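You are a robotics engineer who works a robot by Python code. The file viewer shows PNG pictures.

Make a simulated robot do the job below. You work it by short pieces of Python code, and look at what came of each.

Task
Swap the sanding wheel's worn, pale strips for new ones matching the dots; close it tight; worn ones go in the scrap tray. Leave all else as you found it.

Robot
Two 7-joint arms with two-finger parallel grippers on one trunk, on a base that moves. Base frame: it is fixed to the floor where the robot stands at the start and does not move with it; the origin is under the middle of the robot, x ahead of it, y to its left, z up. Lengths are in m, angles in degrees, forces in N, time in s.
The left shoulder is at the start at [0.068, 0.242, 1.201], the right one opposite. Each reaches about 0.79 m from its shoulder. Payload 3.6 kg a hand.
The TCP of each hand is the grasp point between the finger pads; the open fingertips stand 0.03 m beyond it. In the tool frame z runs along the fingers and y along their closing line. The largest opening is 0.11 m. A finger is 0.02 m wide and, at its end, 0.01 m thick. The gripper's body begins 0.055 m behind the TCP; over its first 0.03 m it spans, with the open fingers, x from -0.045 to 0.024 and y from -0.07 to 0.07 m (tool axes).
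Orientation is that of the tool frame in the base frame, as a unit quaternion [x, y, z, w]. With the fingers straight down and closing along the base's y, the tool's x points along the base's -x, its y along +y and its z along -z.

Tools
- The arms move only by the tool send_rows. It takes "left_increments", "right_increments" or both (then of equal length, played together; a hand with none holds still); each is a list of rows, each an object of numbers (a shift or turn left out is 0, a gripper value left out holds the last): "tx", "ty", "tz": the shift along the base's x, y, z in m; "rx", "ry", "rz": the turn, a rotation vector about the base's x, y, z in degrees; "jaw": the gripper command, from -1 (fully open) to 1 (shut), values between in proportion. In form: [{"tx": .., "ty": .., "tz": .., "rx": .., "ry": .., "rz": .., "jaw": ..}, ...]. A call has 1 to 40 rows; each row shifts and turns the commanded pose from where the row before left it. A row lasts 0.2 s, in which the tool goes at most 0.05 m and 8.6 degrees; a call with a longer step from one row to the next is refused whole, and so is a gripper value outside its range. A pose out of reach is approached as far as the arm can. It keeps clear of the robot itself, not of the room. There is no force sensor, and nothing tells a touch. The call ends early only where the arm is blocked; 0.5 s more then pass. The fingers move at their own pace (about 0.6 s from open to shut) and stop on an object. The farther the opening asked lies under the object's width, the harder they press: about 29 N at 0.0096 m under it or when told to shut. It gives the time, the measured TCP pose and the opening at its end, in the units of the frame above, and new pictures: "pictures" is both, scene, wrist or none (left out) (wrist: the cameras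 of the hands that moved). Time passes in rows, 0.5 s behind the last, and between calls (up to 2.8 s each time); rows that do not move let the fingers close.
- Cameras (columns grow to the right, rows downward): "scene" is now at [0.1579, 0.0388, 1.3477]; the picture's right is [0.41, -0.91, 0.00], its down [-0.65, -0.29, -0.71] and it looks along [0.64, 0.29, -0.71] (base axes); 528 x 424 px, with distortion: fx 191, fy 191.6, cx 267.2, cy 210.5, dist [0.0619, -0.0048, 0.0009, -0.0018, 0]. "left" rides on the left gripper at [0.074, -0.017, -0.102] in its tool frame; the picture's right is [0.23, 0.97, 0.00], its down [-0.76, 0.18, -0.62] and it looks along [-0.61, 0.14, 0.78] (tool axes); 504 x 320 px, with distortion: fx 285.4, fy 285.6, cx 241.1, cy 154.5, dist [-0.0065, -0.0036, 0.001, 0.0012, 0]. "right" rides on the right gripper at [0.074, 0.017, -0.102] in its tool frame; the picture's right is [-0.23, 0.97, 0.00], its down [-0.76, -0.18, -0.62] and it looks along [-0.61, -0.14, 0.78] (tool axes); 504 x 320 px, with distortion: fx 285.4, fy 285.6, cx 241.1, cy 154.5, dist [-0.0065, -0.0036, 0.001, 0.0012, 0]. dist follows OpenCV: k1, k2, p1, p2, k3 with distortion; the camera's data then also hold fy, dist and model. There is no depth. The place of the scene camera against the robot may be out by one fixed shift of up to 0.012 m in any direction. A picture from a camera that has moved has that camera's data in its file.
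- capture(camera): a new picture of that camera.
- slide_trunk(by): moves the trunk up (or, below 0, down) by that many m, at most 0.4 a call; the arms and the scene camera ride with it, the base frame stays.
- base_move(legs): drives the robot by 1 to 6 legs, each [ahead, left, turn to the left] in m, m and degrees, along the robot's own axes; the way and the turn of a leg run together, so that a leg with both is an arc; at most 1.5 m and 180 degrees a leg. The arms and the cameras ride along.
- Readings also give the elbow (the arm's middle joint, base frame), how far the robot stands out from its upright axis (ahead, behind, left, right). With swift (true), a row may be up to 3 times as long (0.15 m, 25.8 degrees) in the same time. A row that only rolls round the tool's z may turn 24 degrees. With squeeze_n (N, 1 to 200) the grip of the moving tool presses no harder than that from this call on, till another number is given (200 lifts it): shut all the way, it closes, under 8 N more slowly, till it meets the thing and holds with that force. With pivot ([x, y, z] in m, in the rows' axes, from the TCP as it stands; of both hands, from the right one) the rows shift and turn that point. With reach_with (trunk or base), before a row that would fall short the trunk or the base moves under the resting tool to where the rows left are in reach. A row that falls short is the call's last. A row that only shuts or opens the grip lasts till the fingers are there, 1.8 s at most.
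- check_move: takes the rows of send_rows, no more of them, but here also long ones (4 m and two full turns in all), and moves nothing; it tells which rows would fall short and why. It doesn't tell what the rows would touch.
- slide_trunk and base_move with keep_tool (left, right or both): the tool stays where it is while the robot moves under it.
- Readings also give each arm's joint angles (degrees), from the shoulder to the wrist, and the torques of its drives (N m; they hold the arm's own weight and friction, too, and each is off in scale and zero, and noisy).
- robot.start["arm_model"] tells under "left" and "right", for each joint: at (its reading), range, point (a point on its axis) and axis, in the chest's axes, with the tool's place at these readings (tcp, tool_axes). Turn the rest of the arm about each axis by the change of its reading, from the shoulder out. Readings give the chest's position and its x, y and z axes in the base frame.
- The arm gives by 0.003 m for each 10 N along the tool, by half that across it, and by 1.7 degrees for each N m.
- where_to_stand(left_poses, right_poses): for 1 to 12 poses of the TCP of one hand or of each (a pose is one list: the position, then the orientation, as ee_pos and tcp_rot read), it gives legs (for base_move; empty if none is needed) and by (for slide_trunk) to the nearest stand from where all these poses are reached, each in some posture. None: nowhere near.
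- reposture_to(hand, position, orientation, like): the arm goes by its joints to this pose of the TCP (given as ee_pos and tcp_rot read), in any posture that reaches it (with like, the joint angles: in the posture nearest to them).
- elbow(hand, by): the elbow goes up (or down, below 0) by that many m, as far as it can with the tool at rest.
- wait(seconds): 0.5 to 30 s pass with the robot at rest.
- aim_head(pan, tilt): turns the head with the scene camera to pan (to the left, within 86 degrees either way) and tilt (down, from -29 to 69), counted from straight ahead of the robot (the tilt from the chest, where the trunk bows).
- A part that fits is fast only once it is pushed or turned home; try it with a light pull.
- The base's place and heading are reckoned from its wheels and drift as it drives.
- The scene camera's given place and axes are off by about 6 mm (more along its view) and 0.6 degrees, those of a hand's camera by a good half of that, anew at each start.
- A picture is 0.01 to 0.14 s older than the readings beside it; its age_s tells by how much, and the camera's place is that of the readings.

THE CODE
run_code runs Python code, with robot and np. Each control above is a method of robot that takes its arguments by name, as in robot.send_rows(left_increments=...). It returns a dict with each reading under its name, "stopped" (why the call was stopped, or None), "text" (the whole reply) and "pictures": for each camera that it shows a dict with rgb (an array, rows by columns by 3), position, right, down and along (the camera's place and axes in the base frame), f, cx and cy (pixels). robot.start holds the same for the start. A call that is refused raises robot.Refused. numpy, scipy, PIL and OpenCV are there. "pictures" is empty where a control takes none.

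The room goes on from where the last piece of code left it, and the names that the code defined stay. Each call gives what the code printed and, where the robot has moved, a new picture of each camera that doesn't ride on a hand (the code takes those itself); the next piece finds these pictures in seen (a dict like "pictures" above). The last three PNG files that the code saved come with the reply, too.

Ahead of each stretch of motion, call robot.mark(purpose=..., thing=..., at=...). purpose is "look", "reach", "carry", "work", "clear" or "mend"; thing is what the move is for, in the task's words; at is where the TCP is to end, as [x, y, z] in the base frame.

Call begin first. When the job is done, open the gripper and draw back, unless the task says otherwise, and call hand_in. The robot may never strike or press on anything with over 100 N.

Request:
begin()

```text
The code runs in /workdir/runs/start0.
clock: 0.0
left_ee_pos: [0.3732, 0.3946, 1.152]
left_tcp_rot: [0.0, 1.0, 0.001, 0.0]
left_width: 0.11
left_joint angles: [109.7, 78.6, -75.6, 115.5, 163.9, -147.3, 99.7]
left_joint torques: [7.14, -1.46, 8.82, -0.96, -0.04, 0.03, -0.01]
left_elbow: [0.1532, 0.5403, 1.2253]
right_ee_pos: [0.4421, -0.0059, 1.2341]
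right_tcp_rot: [0.001, 1.0, 0.001, 0.0]
right_width: 0.1101
right_joint angles: [131.1, 10.2, -93.9, 80.7, -98.7, 120.2, -149.5]
right_joint torques: [11.76, 1.93, 4.61, -2.32, -0.08, -0.05, -0.04]
right_elbow: [0.3265, -0.2687, 1.3727]
trunk travel left (down, up): [-0.317, 0.446]
robot x, y, heading: [0.0037, 0.0007, -0.2]
stands out: [0.499, 0.285, 0.61, 0.33]
chest position: [0.0474, -0.0, 1.2038]
chest axes: [[0.9911, 0.0, -0.1331], [0.0, 1.0, -0.0002], [0.1331, 0.0002, 0.9911]]
head pan, tilt: [24.2, 45.0]
at 0 s; pictures: scene
```

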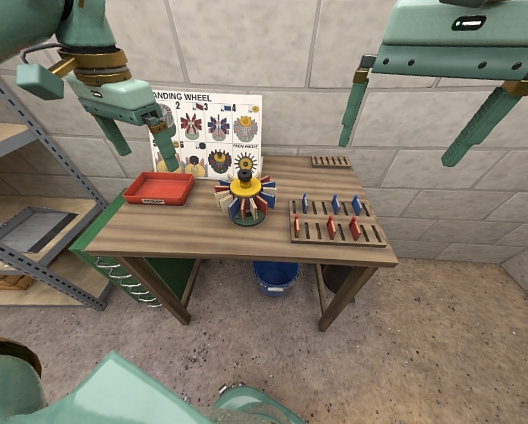

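```python
import numpy as np, cv2
from PIL import Image
print(robot.start.keys())
print(robot.start['text'])
print(robot.start['arm_model'])
def save(p,name,s=2,crop=None):
    im=p['rgb']
    if crop: im=im[crop[1]:crop[3],crop[0]:crop[2]]
    im=cv2.resize(im,None,fx=s,fy=s,interpolation=cv2.INTER_CUBIC)
    Image.fromarray(im).save(name)
S=robot.capture(camera='scene'); print(S.keys(), S['text'])
ps=S['pictures']['scene']
print({k:v for k,v in ps.items() if k!='rgb'})
pl=robot.capture(camera='left')['pictures']['left']
pr=robot.capture(camera='right')['pictures']['right']
save(ps,'s.png',5,(110,80,400,280)); save(pl,'l.png',2); save(pr,'r.png',2)
```

```text
dict_keys(['stopped', 'text', 'clock', 'left_ee_pos', 'left_tcp_rot', 'left_width', 'left_joint angles', 'left_joint torques', 'left_elbow', 'right_ee_pos', 'right_tcp_rot', 'right_width', 'right_joint angles', 'right_joint torques', 'right_elbow', 'trunk travel left (down, up)', 'robot x, y, heading', 'stands out', 'chest position', 'chest axes', 'head pan, tilt', 'pictures', 'arm_model'])
clock: 0.0
left_ee_pos: [0.3732, 0.3946, 1.152]
left_tcp_rot: [0.0, 1.0, 0.001, 0.0]
left_width: 0.11
left_joint angles: [109.7, 78.6, -75.6, 115.5, 163.9, -147.3, 99.7]
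left_joint torques: [7.14, -1.46, 8.82, -0.96, -0.04, 0.03, -0.01]
left_elbow: [0.1532, 0.5403, 1.2253]
right_ee_pos: [0.4421, -0.0059, 1.2341]
right_tcp_rot: [0.001, 1.0, 0.001, 0.0]
right_width: 0.1101
right_joint angles: [131.1, 10.2, -93.9, 80.7, -98.7, 120.2, -149.5]
right_joint torques: [11.76, 1.93, 4.61, -2.32, -0.08, -0.05, -0.04]
right_elbow: [0.3265, -0.2687, 1.3727]
trunk travel left (down, up): [-0.317, 0.446]
robot x, y, heading: [0.0037, 0.0007, -0.2]
stands out: [0.499, 0.285, 0.61, 0.33]
chest position: [0.0474, -0.0, 1.2038]
chest axes: [[0.9911, 0.0, -0.1331], [0.0, 1.0, -0.0002], [0.1331, 0.0002, 0.9911]]
head pan, tilt: [24.2, 45.0]
{'left': {'at': [109.67, 78.61, -75.58, 115.47, 163.86, -147.35, 99.71], 'range': [[-66.0, 170.0], [-23.0, 147.0], [-147.0, 147.0], [2.0, 144.0], [-164.0, 164.0], [-164.0, 164.0], [-172.0, 172.0]], 'point': [[0.0194, 0.1734, 0.0002], [0.0194, 0.2415, 0.0003], [0.0368, 0.3332, 0.0065], [0.101, 0.5417, 0.0373], [0.1761, 0.5104, 0.0895], [0.3036, 0.394, 0.1819], [0.3109, 0.394, 0.1274]], 'axis': [[0.0, -1.0, -0.0002], [-0.3371, -0.0002, 0.9415], [-0.186, -0.9803, -0.0668], [0.5563, -0.049, -0.8295], [-0.6512, 0.5944, -0.4719], [-0.9127, 0.1449, 0.3821], [-0.1332, -0.0004, 0.9911]], 'slides': [False, False, False, False, False, False, False], 'tcp': [0.3289, 0.394, -0.0064], 'tool_axes': [[-0.9911, -0.001, -0.1332], [-0.0011, 1.0, 0.0002], [0.1332, 0.0004, -0.9911]]}, 'right': {'at': [131.1, 10.18, -93.87, 80.71, -98.7, 120.21, -149.45], 'range': [[-66.0, 170.0], [-23.0, 147.0], [-147.0, 147.0], [2.0, 144.0], [-164.0, 164.0], [-164.0, 164.0], [-172.0, 172.0]], 'point': [[0.0194, -0.1739, 0.0002], [0.0194, -0.2419, 0.0002], [0.0888, -0.2585, 0.0607], [0.2559, -0.2685, 0.204], [0.3035, -0.1915, 0.2379], [0.3612, -0.0073, 0.271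], [0.3685, -0.0072, 0.2165]], 'axis': [[0.0, -1.0, -0.0002], [0.6577, 0.0002, -0.7533], [0.7414, -0.1769, 0.6473], [-0.6472, 0.0662, 0.7594], [0.2946, 0.9406, 0.169], [-0.3697, 0.7469, -0.5527], [0.1322, 0.0016, -0.9912]], 'slides': [False, False, False, False, False, False, False], 'tcp': [0.3863, -0.007, 0.0827], 'tool_axes': [[-0.9912, 0.0008, -0.1322], [0.0006, 1.0, 0.0016], [0.1322, 0.0016, -0.9912]]}}
dict_keys(['stopped', 'text', 'taken', 'pictures']) taken
{'position': array([0.1579, 0.0388, 1.3477]), 'right': array([ 0.4104, -0.9119,  0.    ]), 'down': array([-0.6452, -0.2904, -0.7067]), 'along': array([ 0.6444,  0.2901, -0.7075]), 'f': 191.0, 'cx': 267.2, 'cy': 210.5, 'fy': 191.6, 'dist': array([ 0.0619, -0.0048,  0.0009, -0.0018,  0.    ]), 'model': 'radial', 'age_s': 0.125}
at 0 s; pictures: s.png, l.png, r.png
```

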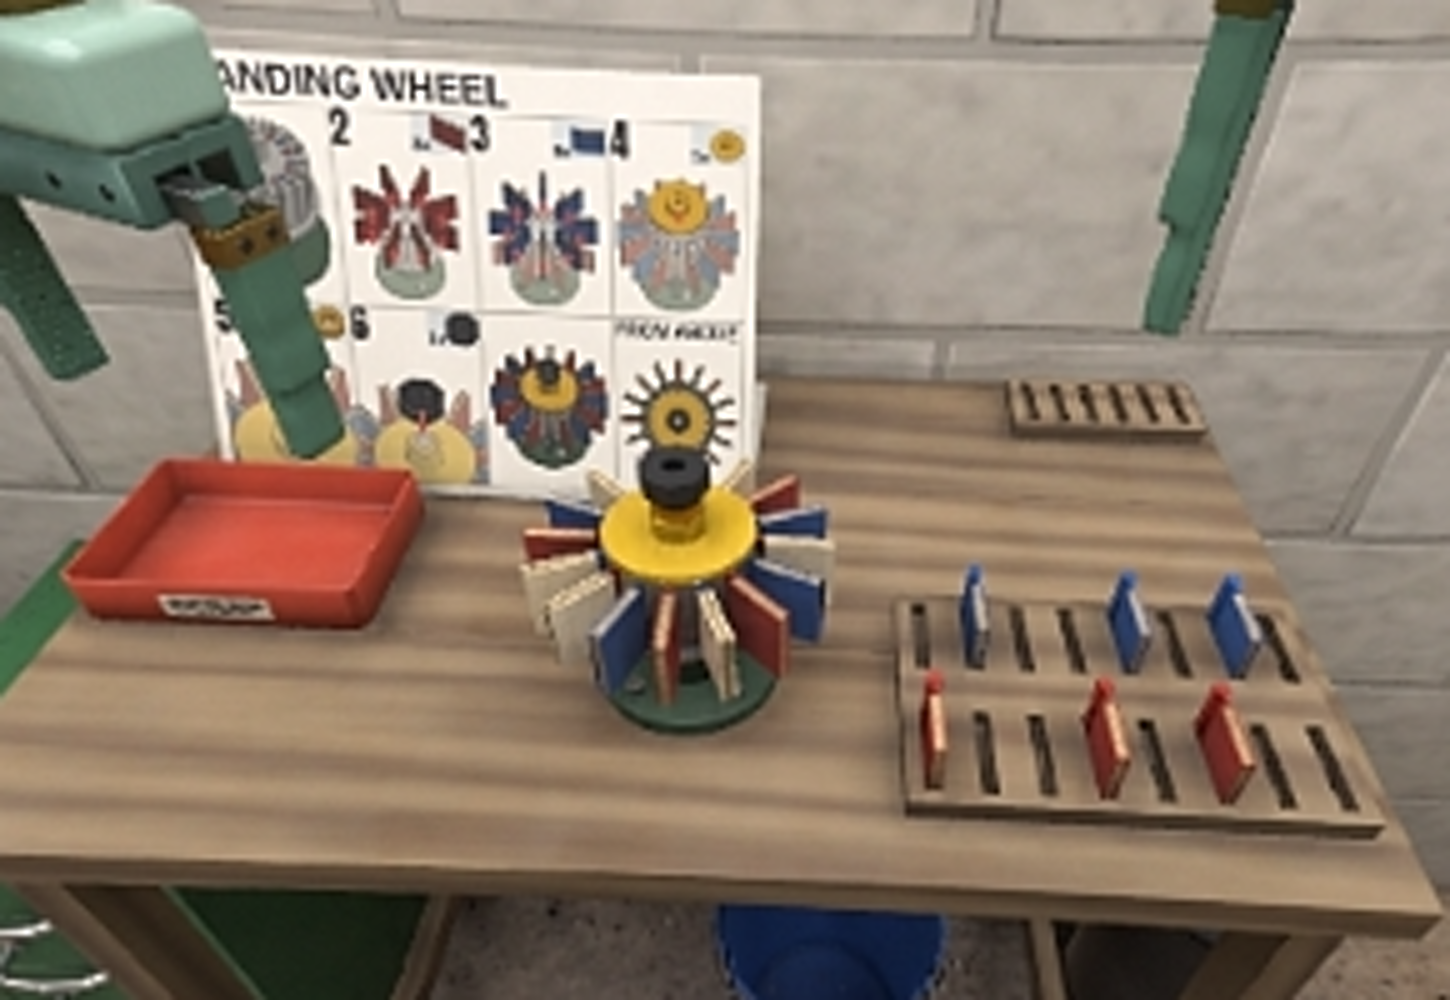

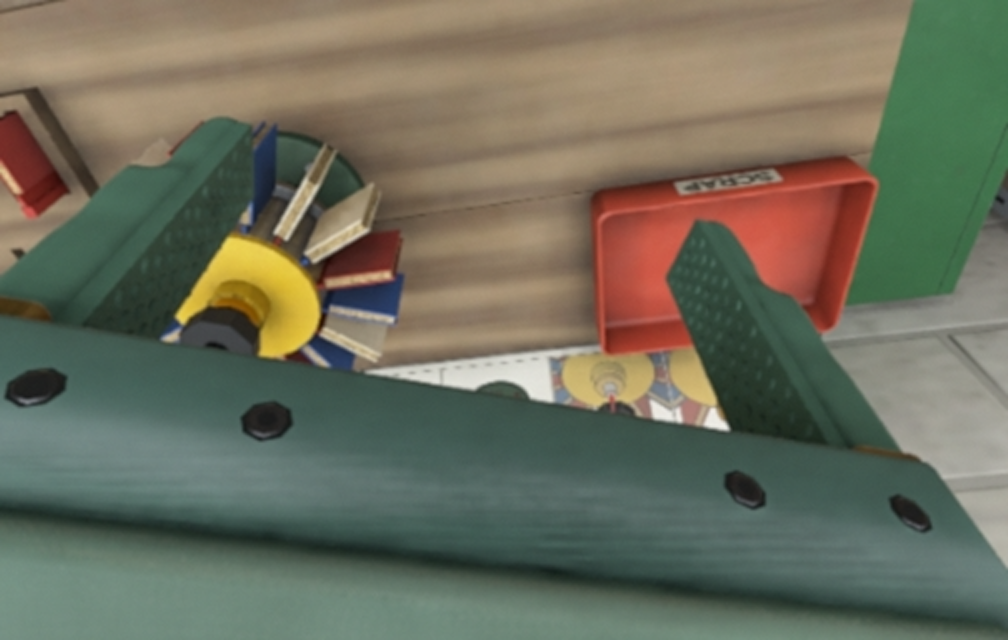

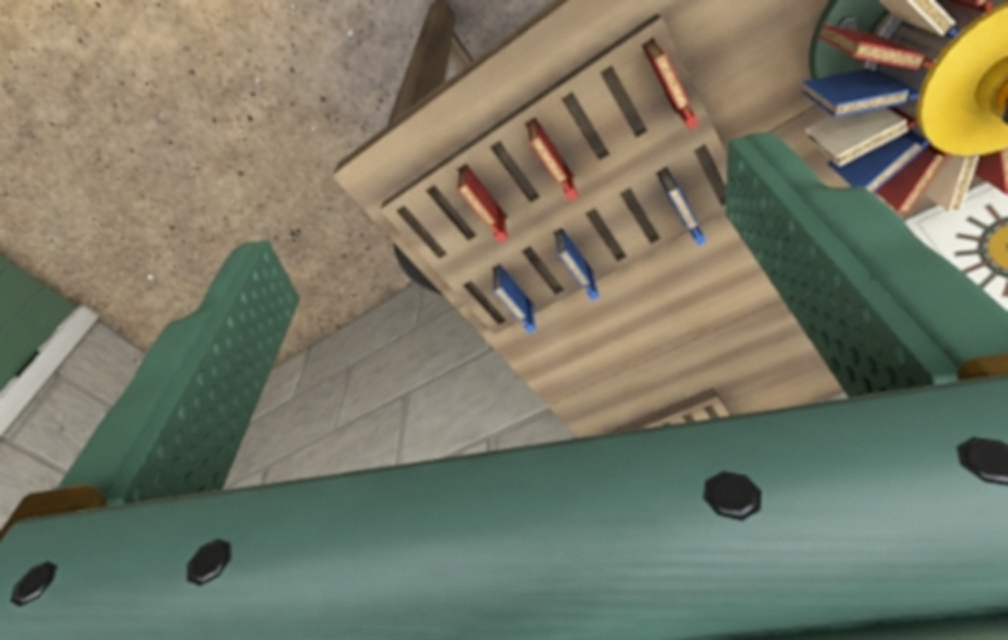

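```python
from scipy.spatial.transform import Rotation as Rot
def KD(p):
    return np.array([[p['f'],0,p['cx']],[0,p['fy'],p['cy']],[0,0,1.]]), np.array(p['dist'],float)
def CR(p):
    R=np.array([p['right'],p['down'],p['along']],float).T
    u,s,vt=np.linalg.svd(R); return u@vt
def ray(p,uv):
    K,D=KD(p)
    n=cv2.undistortPointsIter(np.array([[uv]],float),K,D,None,None,(cv2.TERM_CRITERIA_COUNT|cv2.TERM_CRITERIA_EPS,50,1e-9))[0,0]
    d=CR(p)@np.array([n[0],n[1],1.]); return np.array(p['position'],float),d/np.linalg.norm(d)
def proj(p,P):
    K,D=KD(p); P=np.atleast_2d(np.array(P,float))
    Q=(P-np.array(p['position']))@CR(p)
    return cv2.projectPoints(Q.reshape(-1,1,3),np.zeros(3),np.zeros(3),K,D)[0].reshape(-1,2)
def onz(p,uv,z):
    o,d=ray(p,uv); return o+d*(z-o[2])/d[2]
def tri(*obs):
    A=np.zeros((3,3));b=np.zeros(3)
    for p,uv in obs:
        o,d=ray(p,uv); M=np.eye(3)-np.outer(d,d); A+=M;b+=M@o
    X=np.linalg.solve(A,b)
    return X,[np.round(proj(p,X)[0]-np.array(uv),1) for p,uv in obs]
np.set_printoptions(precision=4,suppress=True)
def sc(u,v): return (110+(u+.5)/5-.5,80+(v+.5)/5-.5)
def h2(u,v): return ((u+.5)/2-.5,(v+.5)/2-.5)
print('rack near-left corner',tri((ps,sc(908,795)),(pr,h2(660,17))))
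print('rack near-right corner',tri((ps,sc(1382,825)),(pr,h2(384,207))))
print('table near-right corner',tri((ps,sc(1443,915)),(pr,h2(337,170))))
print('red1 bead',tri((ps,sc(934,680)),(pr,h2(692,121))))
print('red2 bead',tri((ps,sc(1104,686)),(pr,h2(571,193))))
print('red3 bead',tri((ps,sc(1220,690)),(pr,h2(501,235))))
print('b1 bead',tri((ps,sc(974,572)),(pr,h2(699,239))))
print('b2 bead',tri((ps,sc(1127,578)),(pr,h2(593,294))))
print('b3 bead',tri((ps,sc(1232,581)),(pr,h2(530,326))))
print('knob',tri((ps,sc(673,464)),(pl,h2(215,347))))
print('tray',tri((ps,sc(358,600)),(pl,h2(595,198))))
print('tray',tri((ps,sc(65,575)),(pl,h2(877,180))))
save(ps,'s.png',10,(135,85,275,185)); save(ps,'s2.png',12,(205,160,290,235)); save(pl,'l.png',6,(60,40,230,200))
```

```text
rack near-left corner (array([0.4803, 0.1091, 0.9126]), [array([0.4, 0.2]), array([ 0.9, -0. ])])
rack near-right corner (array([ 0.5797, -0.1282,  0.8999]), [array([-1.4, -0.4]), array([-1.9,  0.3])])
table near-right corner (array([ 0.544 , -0.1608,  0.8859]), [array([-2. , -0.6]), array([-2.6,  0.5])])
red1 bead (array([0.5456, 0.1199, 0.9399]), [array([-0.2, -0.2]), array([-0.6, -0. ])])
red2 bead (array([0.5817, 0.0291, 0.9399]), [array([-0.4, -0.2]), array([-0.9,  0. ])])
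red3 bead (array([ 0.6059, -0.0312,  0.9397]), [array([-0.7, -0.2]), array([-1.1,  0.1])])
b1 bead (array([0.642, 0.124, 0.946]), [array([0.1, 0.1]), array([0.2, 0. ])])
b2 bead (array([0.6775, 0.0345, 0.9454]), [array([-0.3, -0.2]), array([-0.7, -0. ])])
b3 bead (array([ 0.6987, -0.025 ,  0.9473]), [array([-0.7, -0.3]), array([-1.1,  0. ])])
knob (array([0.5371, 0.2836, 1.0385]), [array([-1.2,  3.1]), array([-3.2,  8.4])])
tray (array([0.4575, 0.4811, 0.9328]), [array([-2.4,  1.9]), array([-4.3,  6.1])])
tray (array([0.3908, 0.622 , 0.9616]), [array([-1.1,  0.3]), array([-2.5,  1.7])])
at 0 s; pictures: s.png, s2.png, l.png
```

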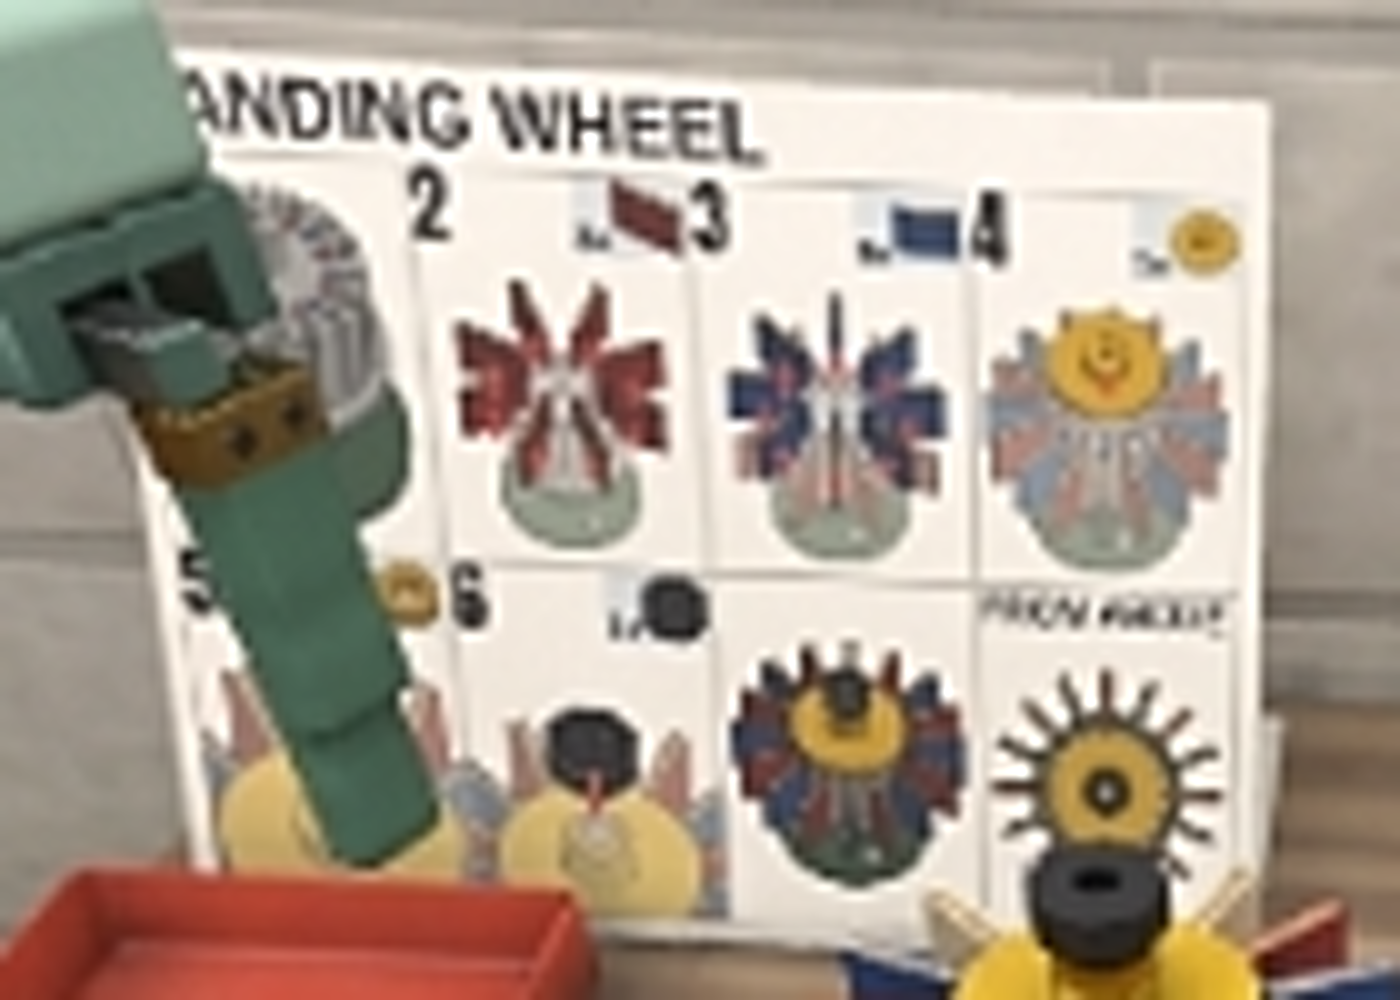

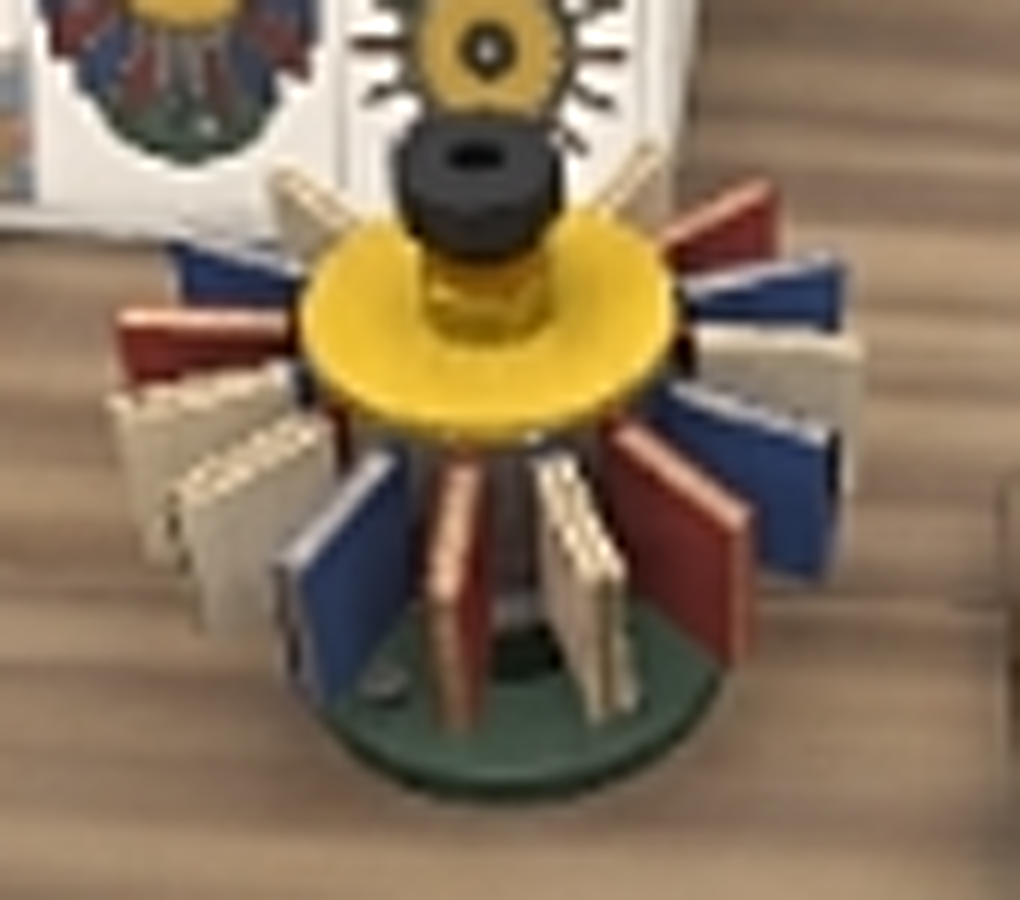

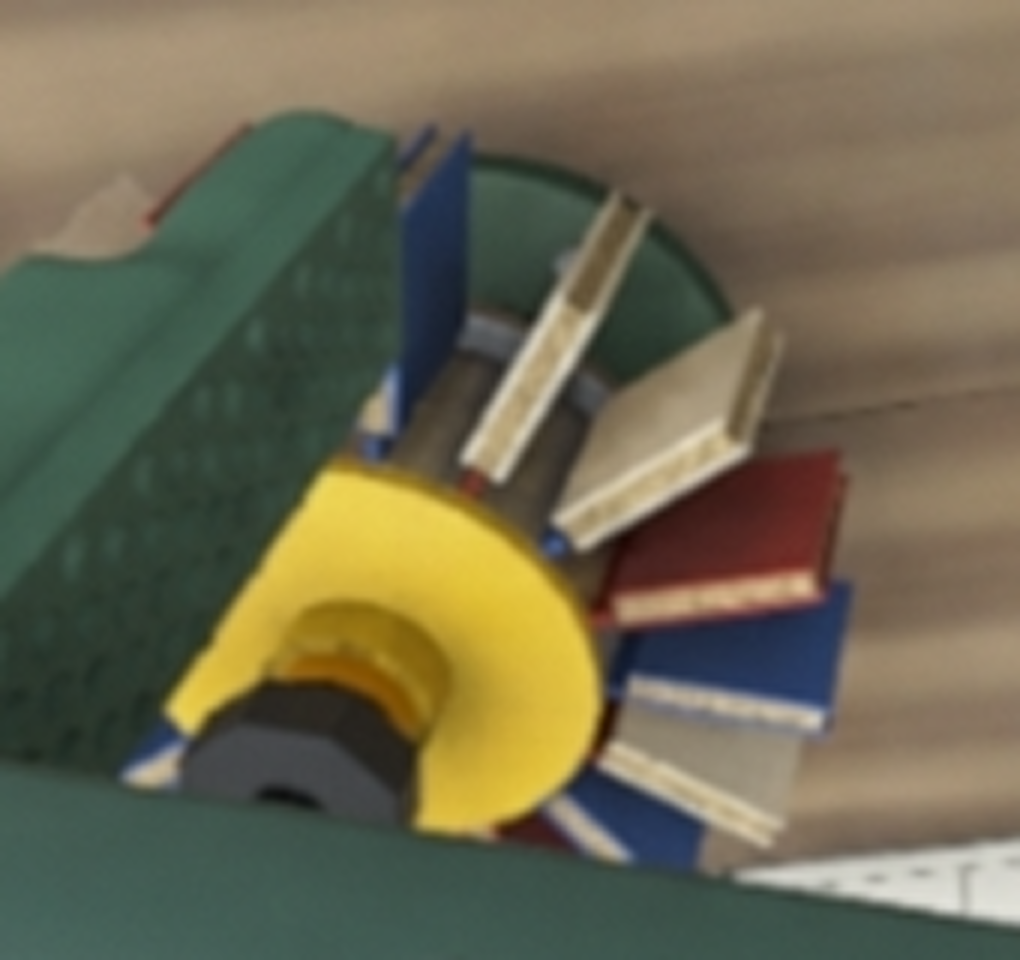

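```python
zt=0.887
def T22(P,a=21.8):
    c,s=np.cos(np.radians(a)),np.sin(np.radians(a)); return np.array([c*P[0]+s*P[1],-s*P[0]+c*P[1],P[2]])
for n,uv,z in [('front R',(398.3,262.5),zt),('front L',(86,249),zt),('front mid',(240,255.5),zt),('back R',sc(1195,383),zt),('poster bottom R',sc(760,508),zt),('poster bottom m',sc(430,497),zt),('stand front',sc(686,735),zt),('stand L',sc(592,678),zt),('stand R',sc(782,678),zt),('base front',(250,387),0.3),('base front',(250,387),0.2),('bucket',(276,296),0.0),('legL',(188,325),0),('legR',(322,332),0),
   ('tray nl',sc(65,575),0.925),('tray nr',sc(358,600),0.925),('tray fr',sc(415,470),0.925),('tray fl',sc(165,460),0.925)]:
    P=onz(ps,uv,z); print(n,P,T22(P))
AM=robot.start['arm_model']
def fk_chest(h,q,full=False):
    m=AM[h]; R=np.eye(3); t=np.zeros(3); pts=[];axs=[]
    for i in range(7):
        a=np.array(m['axis'][i]);a/=np.linalg.norm(a); p=np.array(m['point'][i])
        pts.append(R@p+t); axs.append(R@a)
        Ri=Rot.from_rotvec(a*np.radians(q[i]-m['at'][i])).as_matrix()
        t=R@(p-Ri@p)+t; R=R@Ri
    P=R@np.array(m['tcp'])+t; Rt=R@np.array(m['tool_axes']).T
    return (P,Rt,np.array(pts),np.array(axs)) if full else (P,Rt)
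st=robot.start
Cp=np.array(st['chest position']); Ca=np.array(st['chest axes']).T
for h in ['left','right']:
    P,R=fk_chest(h,st[h+'_joint angles']); print(Ca@P+Cp,Rot.from_matrix(Ca@R).as_quat())
```

```text
front R [ 0.5439 -0.1652  0.887 ] [ 0.4436 -0.3553  0.887 ]
front L [0.2413 0.6164 0.887 ] [0.4529 0.4827 0.887 ]
front mid [0.3879 0.2243 0.887 ] [0.4435 0.0642 0.887 ]
back R [1.0596 0.0275 0.887 ] [ 0.9941 -0.368   0.887 ]
poster bottom R [0.7196 0.3162 0.887 ] [0.7855 0.0264 0.887 ]
poster bottom m [0.6224 0.5638 0.887 ] [0.7872 0.2923 0.887 ]
stand front [0.4863 0.2568 0.887 ] [0.5469 0.0579 0.887 ]
stand L [0.5042 0.3372 0.887 ] [0.5933 0.1258 0.887 ]
stand R [0.5558 0.2223 0.887 ] [ 0.5986 -0.      0.887 ]
base front [0.1915 0.1271 0.3   ] [0.225  0.0469 0.3   ]
base front [0.1947 0.1356 0.2   ] [0.2311 0.0536 0.2   ]
bucket [0.6593 0.198  0.    ] [ 0.6856 -0.061   0.    ]
legL [0.2865 0.6275 0.    ] [0.499  0.4762 0.    ]
legR [ 0.5839 -0.1314  0.    ] [ 0.4934 -0.3388  0.    ]
tray nl [0.4156 0.6756 0.925 ] [0.6367 0.4729 0.925 ]
tray nr [0.4735 0.489  0.925 ] [0.6213 0.2782 0.925 ]
tray fr [0.6072 0.5529 0.925 ] [0.7691 0.2879 0.925 ]
tray fl [0.5391 0.7278 0.925 ] [0.7708 0.4755 0.925 ]
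[0.3724 0.3936 1.1536] [-0.0002  1.     -0.0004 -0.0001]
[ 0.4415 -0.0072  1.2343] [ 0.0003  1.      0.0006 -0.0004]
at 0 s; pictures: none, as the robot has not moved
```

```python
from scipy.optimize import least_squares
def Rdown(yaw):
    # yaw: azimuth (deg) of the tool's +x (camera side) in base frame, fingers down
    a=np.radians(yaw); x=np.array([np.cos(a),np.sin(a),0]); z=np.array([0,0,-1.]); return np.array([x,np.cross(z,x),z]).T
def ik(h,P,R,Cp,Ca,q0,w=0.002):
    Pc=Ca.T@(np.array(P)-Cp); Rc=Ca.T@R
    rg=np.array(AM[h]['range']); q0=np.clip(np.array(q0,float),rg[:,0]+3.1,rg[:,1]-3.1); mid=rg.mean(1); sp=(rg[:,1]-rg[:,0])/2
    def f(q):
        p,r=fk_chest(h,q); return np.r_[(p-Pc),0.2*Rot.from_matrix(r@Rc.T).as_rotvec(),w*((q-mid)/sp)**3]
    s=least_squares(f,q0,bounds=(rg[:,0]+3,rg[:,1]-3),max_nfev=80,x_scale=50.)
    return s.x,np.linalg.norm(f(s.x)[:6])
for dz in [0,0.08]:
  for n0,l0 in [(0.16,0.06)]:
    C=Cp+np.array([n0,l0,dz]); print('dz',dz)
    for h,pts in [('right',[(0.607,0.062,1.03),(0.607,0.062,1.12),(0.665,0.11,1.02),(0.665,0.11,1.1),(0.53,-0.09,0.96),(0.62,-0.283,0.96)]),('left',[(0.607,0.062,1.03),(0.665,0.01,1.02),(0.665,0.01,1.1),(0.61,-0.01,1.1),(0.7,0.37,0.97)])]:
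        for P in pts:
            q,e=ik(h,P,Rdown(180),C,Ca,st[h+'_joint angles']); 
            q0=np.array(st[h+'_joint angles']); q0[6]=0
            q,e=ik(h,P,Rdown(0 if h=='right' else 90),C,Ca,q0)
            print(h,P,np.round(q),round(e,4))
print(proj(ps,[[0.25,0,z] for z in (0.2,0.5,0.8,1.0)]),proj(ps,[[0.2,0,z] for z in (0.2,0.5,0.8,1.0)]))
```

```text
dz 0
right (0.607, 0.062, 1.03) [ 110.   11. -102.   94. -107.   96.   51.] 0.0
right (0.607, 0.062, 1.12) [ 120.   11.  -98.   90. -101.  105.   44.] 0.0
right (0.665, 0.11, 1.02) [ 106.   -1. -101.   69. -108.   99.   39.] 0.0
right (0.665, 0.11, 1.1) [ 115.   -2. -100.   66. -104.  107.   33.] 0.0
right (0.53, -0.09, 0.96) [ 101.   42. -105.  127. -123.   94.   57.] 0.0
right (0.62, -0.283, 0.96) [  96.   64.  -97.  106. -123.   98.   12.] 0.0
left (0.607, 0.062, 1.03) [ 101.   13.  -91.   95.  128. -109.   27.] 0.0
left (0.665, 0.01, 1.02) [  96.   -0.  -86.   69.  125. -114.   18.] 0.0
left (0.665, 0.01, 1.1) [ 106.   -1.  -85.   67.  137. -120.   20.] 0.0
left (0.61, -0.01, 1.1) [ 108.   -1.  -87.   78.  139. -116.   29.] 0.0
left (0.7, 0.37, 0.97) [  87.   49.  -81.   86.  118. -110.  -18.] 0.0
dz 0.08
right (0.607, 0.062, 1.03) [ 101.   10. -105.   93. -114.   90.   55.] 0.0
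right (0.607, 0.062, 1.12) [ 111.   11. -101.   94. -107.   97.   51.] 0.0
right (0.665, 0.11, 1.02) [  97.   -2. -103.   68. -113.   93.   42.] 0.0
right (0.665, 0.11, 1.1) [ 106.   -1. -101.   69. -108.   99.   39.] 0.0
right (0.53, -0.09, 0.96) [  91.   40. -109.  122. -133.   87.   60.] 0.0
right (0.62, -0.283, 0.96) [  85.   62.  -97.  101. -125.   87.   16.] 0.0
left (0.607, 0.062, 1.03) [  89.   13.  -91.   94.  115. -106.   25.] 0.0
left (0.665, 0.01, 1.02) [  85.   -1.  -85.   68.  112. -109.   13.] 0.0
left (0.665, 0.01, 1.1) [  96.   -0.  -86.   69.  125. -114.   18.] 0.0
left (0.61, -0.01, 1.1) [  98.   -0.  -89.   81.  126. -111.   28.] 0.0
left (0.7, 0.37, 0.97) [  73.   46.  -74.   81.  106. -103.  -24.] 0.0
[[283.9538 388.6423]
 [289.4784 380.735 ]
 [300.2974 365.3511]
 [316.02   343.2619]] [[279.7009 404.76  ]
 [284.1056 401.8537]
 [293.1162 395.946 ]
 [307.1729 386.8352]]
at 0 s; pictures: none, as the robot has not moved
```

```python
robot.mark(purpose='reach',thing="sanding wheel's nut",at=[0.54,0.27,1.234])
r=robot.base_move(legs=[[0.147,0.089,21.5]]); print(r['text'])
ps1=r['pictures']['scene']
pr1=robot.capture(camera='right')['pictures']['right']; pl1=robot.capture(camera='left')['pictures']['left']
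save(ps1,'s.png',3); save(pr1,'r.png',3); save(pl1,'l.png',2)
```

```text
clock: 2.6
left_ee_pos: [0.3277, 0.6242, 1.153]
left_tcp_rot: [-0.194, 0.981, 0.0, -0.001]
left_width: 0.11
left_joint angles: [109.7, 78.6, -75.6, 115.5, 164.0, -147.4, 99.8]
left_joint torques: [7.37, -2.03, 8.73, -0.86, 0.08, -0.05, 0.03]
left_elbow: [0.0686, 0.6787, 1.2286]
right_ee_pos: [0.5447, 0.2786, 1.2334]
right_tcp_rot: [-0.192, 0.981, 0.0, -0.001]
right_width: 0.1101
right_joint angles: [131.1, 10.2, -93.9, 80.7, -98.7, 120.3, -149.5]
right_joint torques: [11.87, 2.27, 4.71, -1.88, -0.07, 0.05, -0.04]
right_elbow: [0.5392, -0.0043, 1.3734]
trunk travel left (down, up): [-0.317, 0.446]
robot x, y, heading: [0.1325, 0.1155, 22.2]
stands out: [0.5, 0.305, 0.61, 0.33]
chest position: [0.1758, 0.135, 1.2025]
chest axes: [[0.9174, 0.3748, -0.1336], [-0.3782, 0.9257, -0.0002], [0.1235, 0.0507, 0.991]]
head pan, tilt: [24.2, 45.0]
at 3 s; pictures: scene, s.png, r.png, l.png
```

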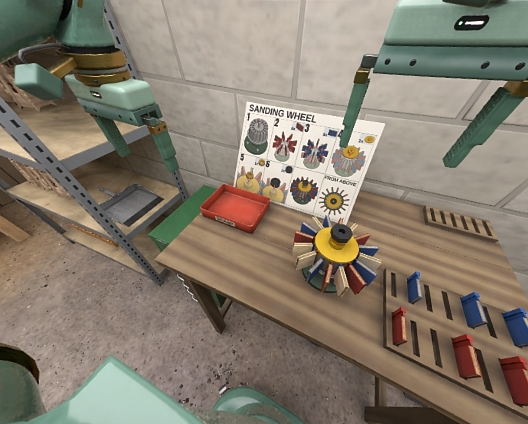

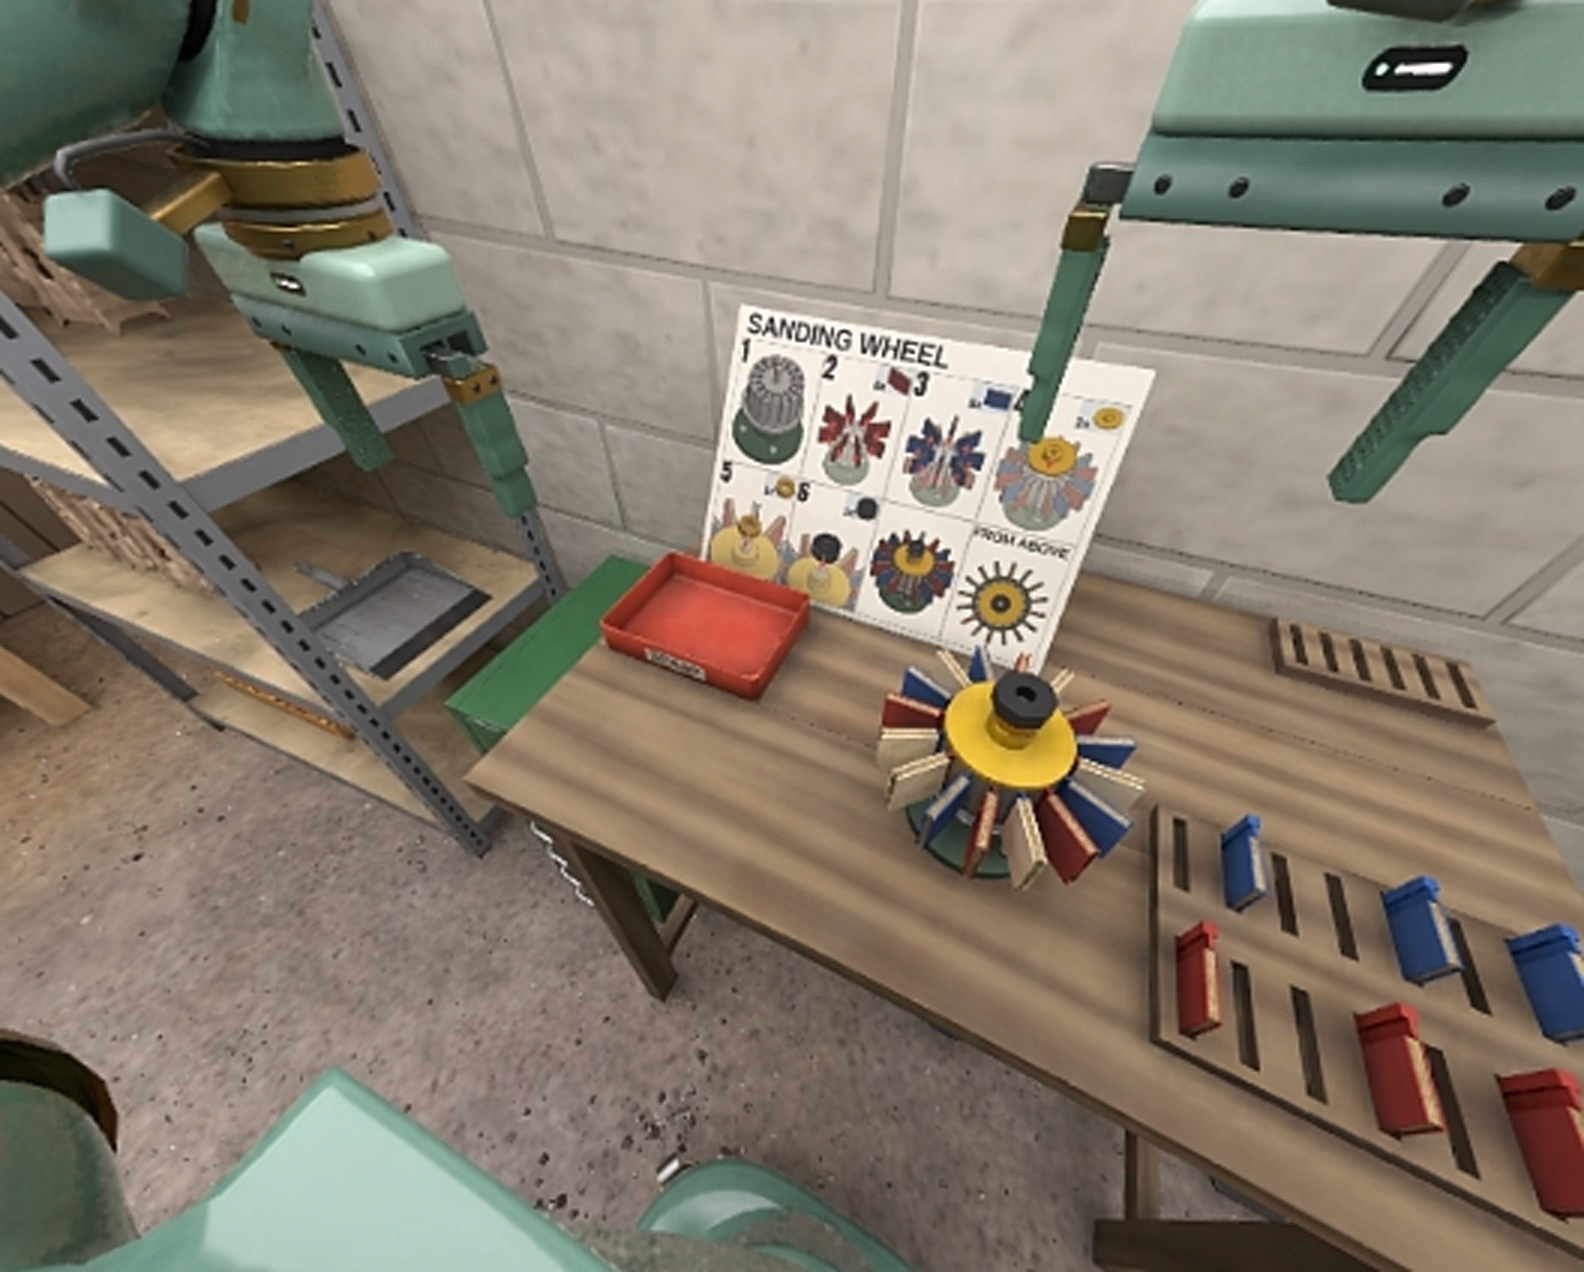

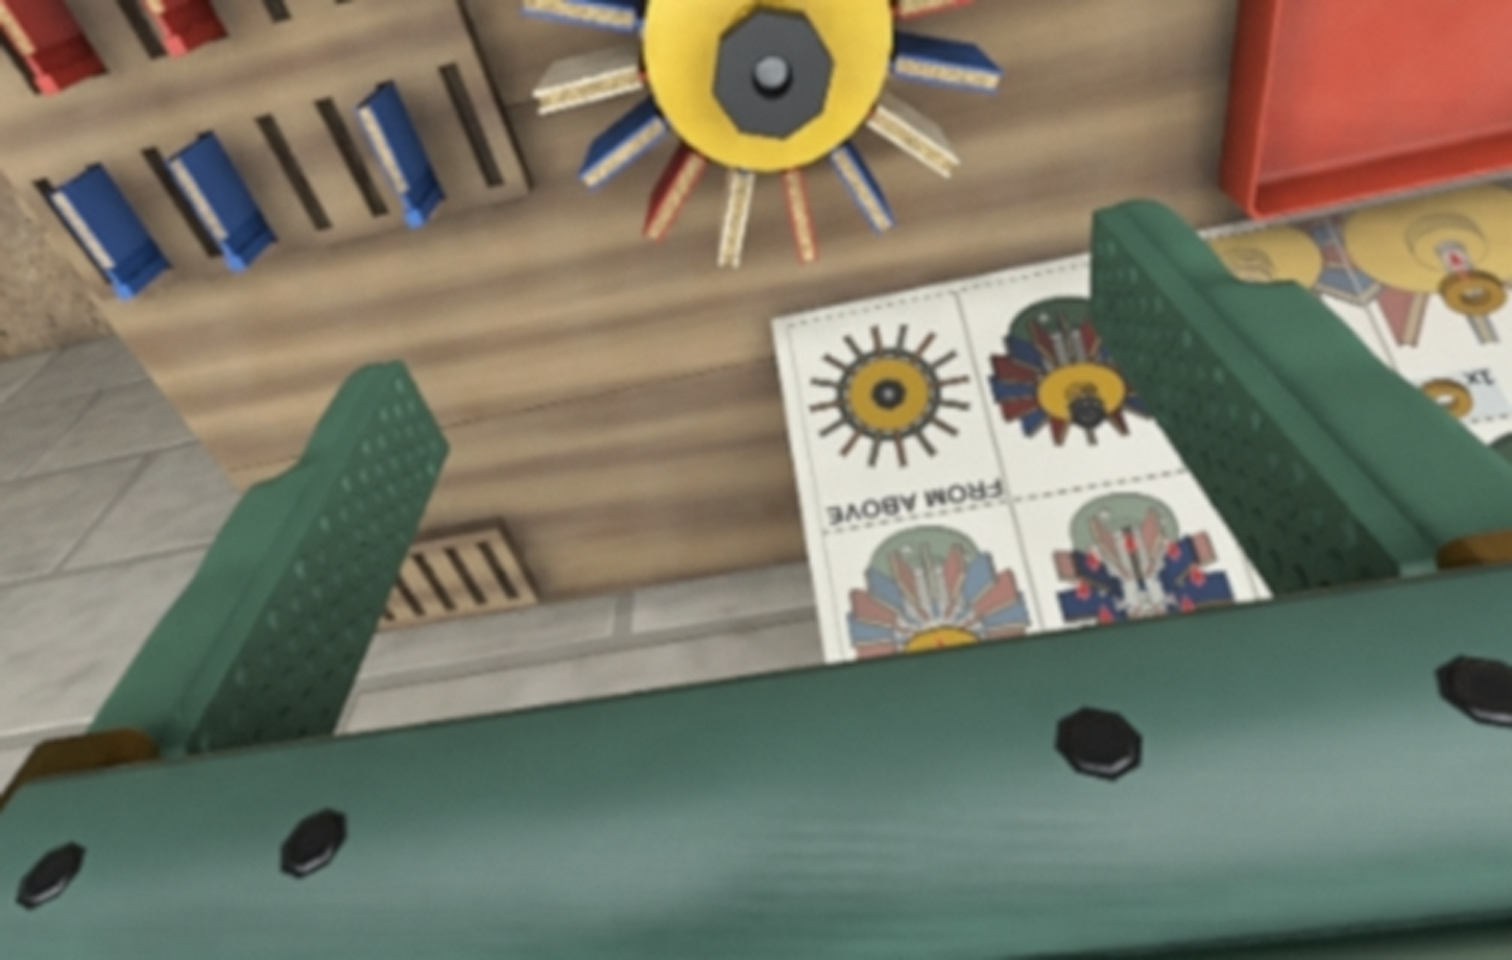

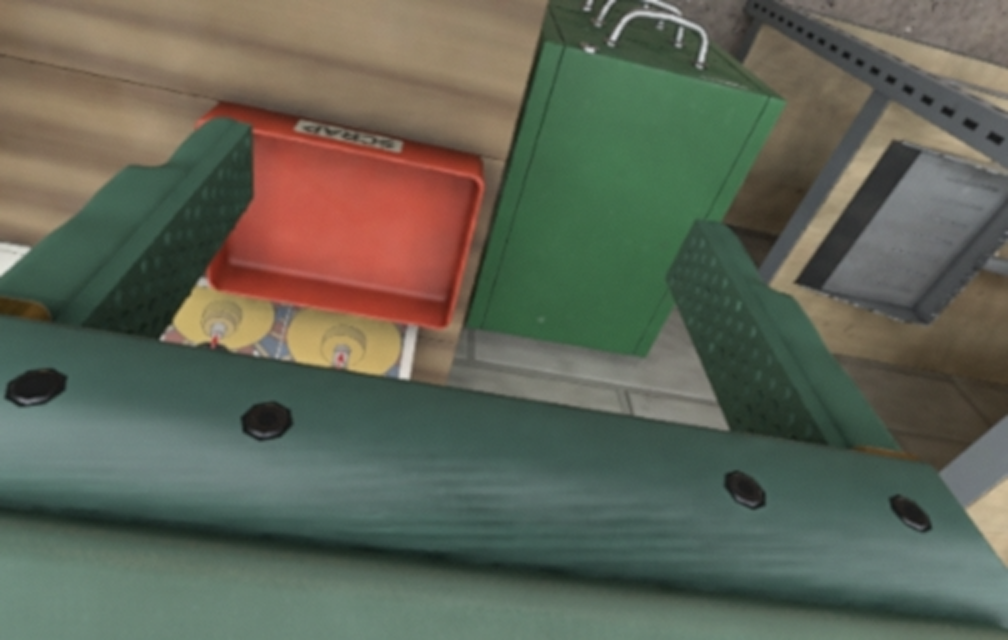

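```python
robot.mark(purpose='look',thing='sanding wheel',at=[0.5447,0.2786,1.2334])
r=robot.aim_head(pan=0,tilt=45); print(r['text'])
ps2=r['pictures']['scene']
save(ps2,'s2.png',10,(175,170,305,300)); save(ps1,'s.png',10,(230,95,390,230)); save(pr1,'r.png',7,(160,0,350,100))
```

```text
clock: 3.9
left_ee_pos: [0.3273, 0.6238, 1.1532]
left_tcp_rot: [-0.194, 0.981, 0.0, -0.001]
left_width: 0.11
left_joint angles: [109.7, 78.6, -75.6, 115.5, 164.0, -147.4, 99.8]
left_joint torques: [7.13, -1.68, 8.88, -0.93, -0.03, 0.05, 0.0]
left_elbow: [0.0686, 0.6787, 1.2286]
right_ee_pos: [0.5435, 0.2784, 1.2349]
right_tcp_rot: [-0.192, 0.981, 0.0, -0.001]
right_width: 0.1101
right_joint angles: [131.1, 10.2, -93.9, 80.7, -98.7, 120.3, -149.5]
right_joint torques: [11.87, 1.78, 4.7, -1.87, -0.06, -0.02, -0.04]
right_elbow: [0.5392, -0.0043, 1.3734]
trunk travel left (down, up): [-0.317, 0.446]
robot x, y, heading: [0.1323, 0.1153, 22.2]
stands out: [0.499, 0.305, 0.61, 0.33]
chest position: [0.1753, 0.1346, 1.2025]
chest axes: [[0.9176, 0.3746, -0.1331], [-0.378, 0.9258, -0.0002], [0.1232, 0.0505, 0.9911]]
head pan, tilt: [0.0, 45.0]
at 4 s; pictures: scene, s2.png, s.png, r.png
```

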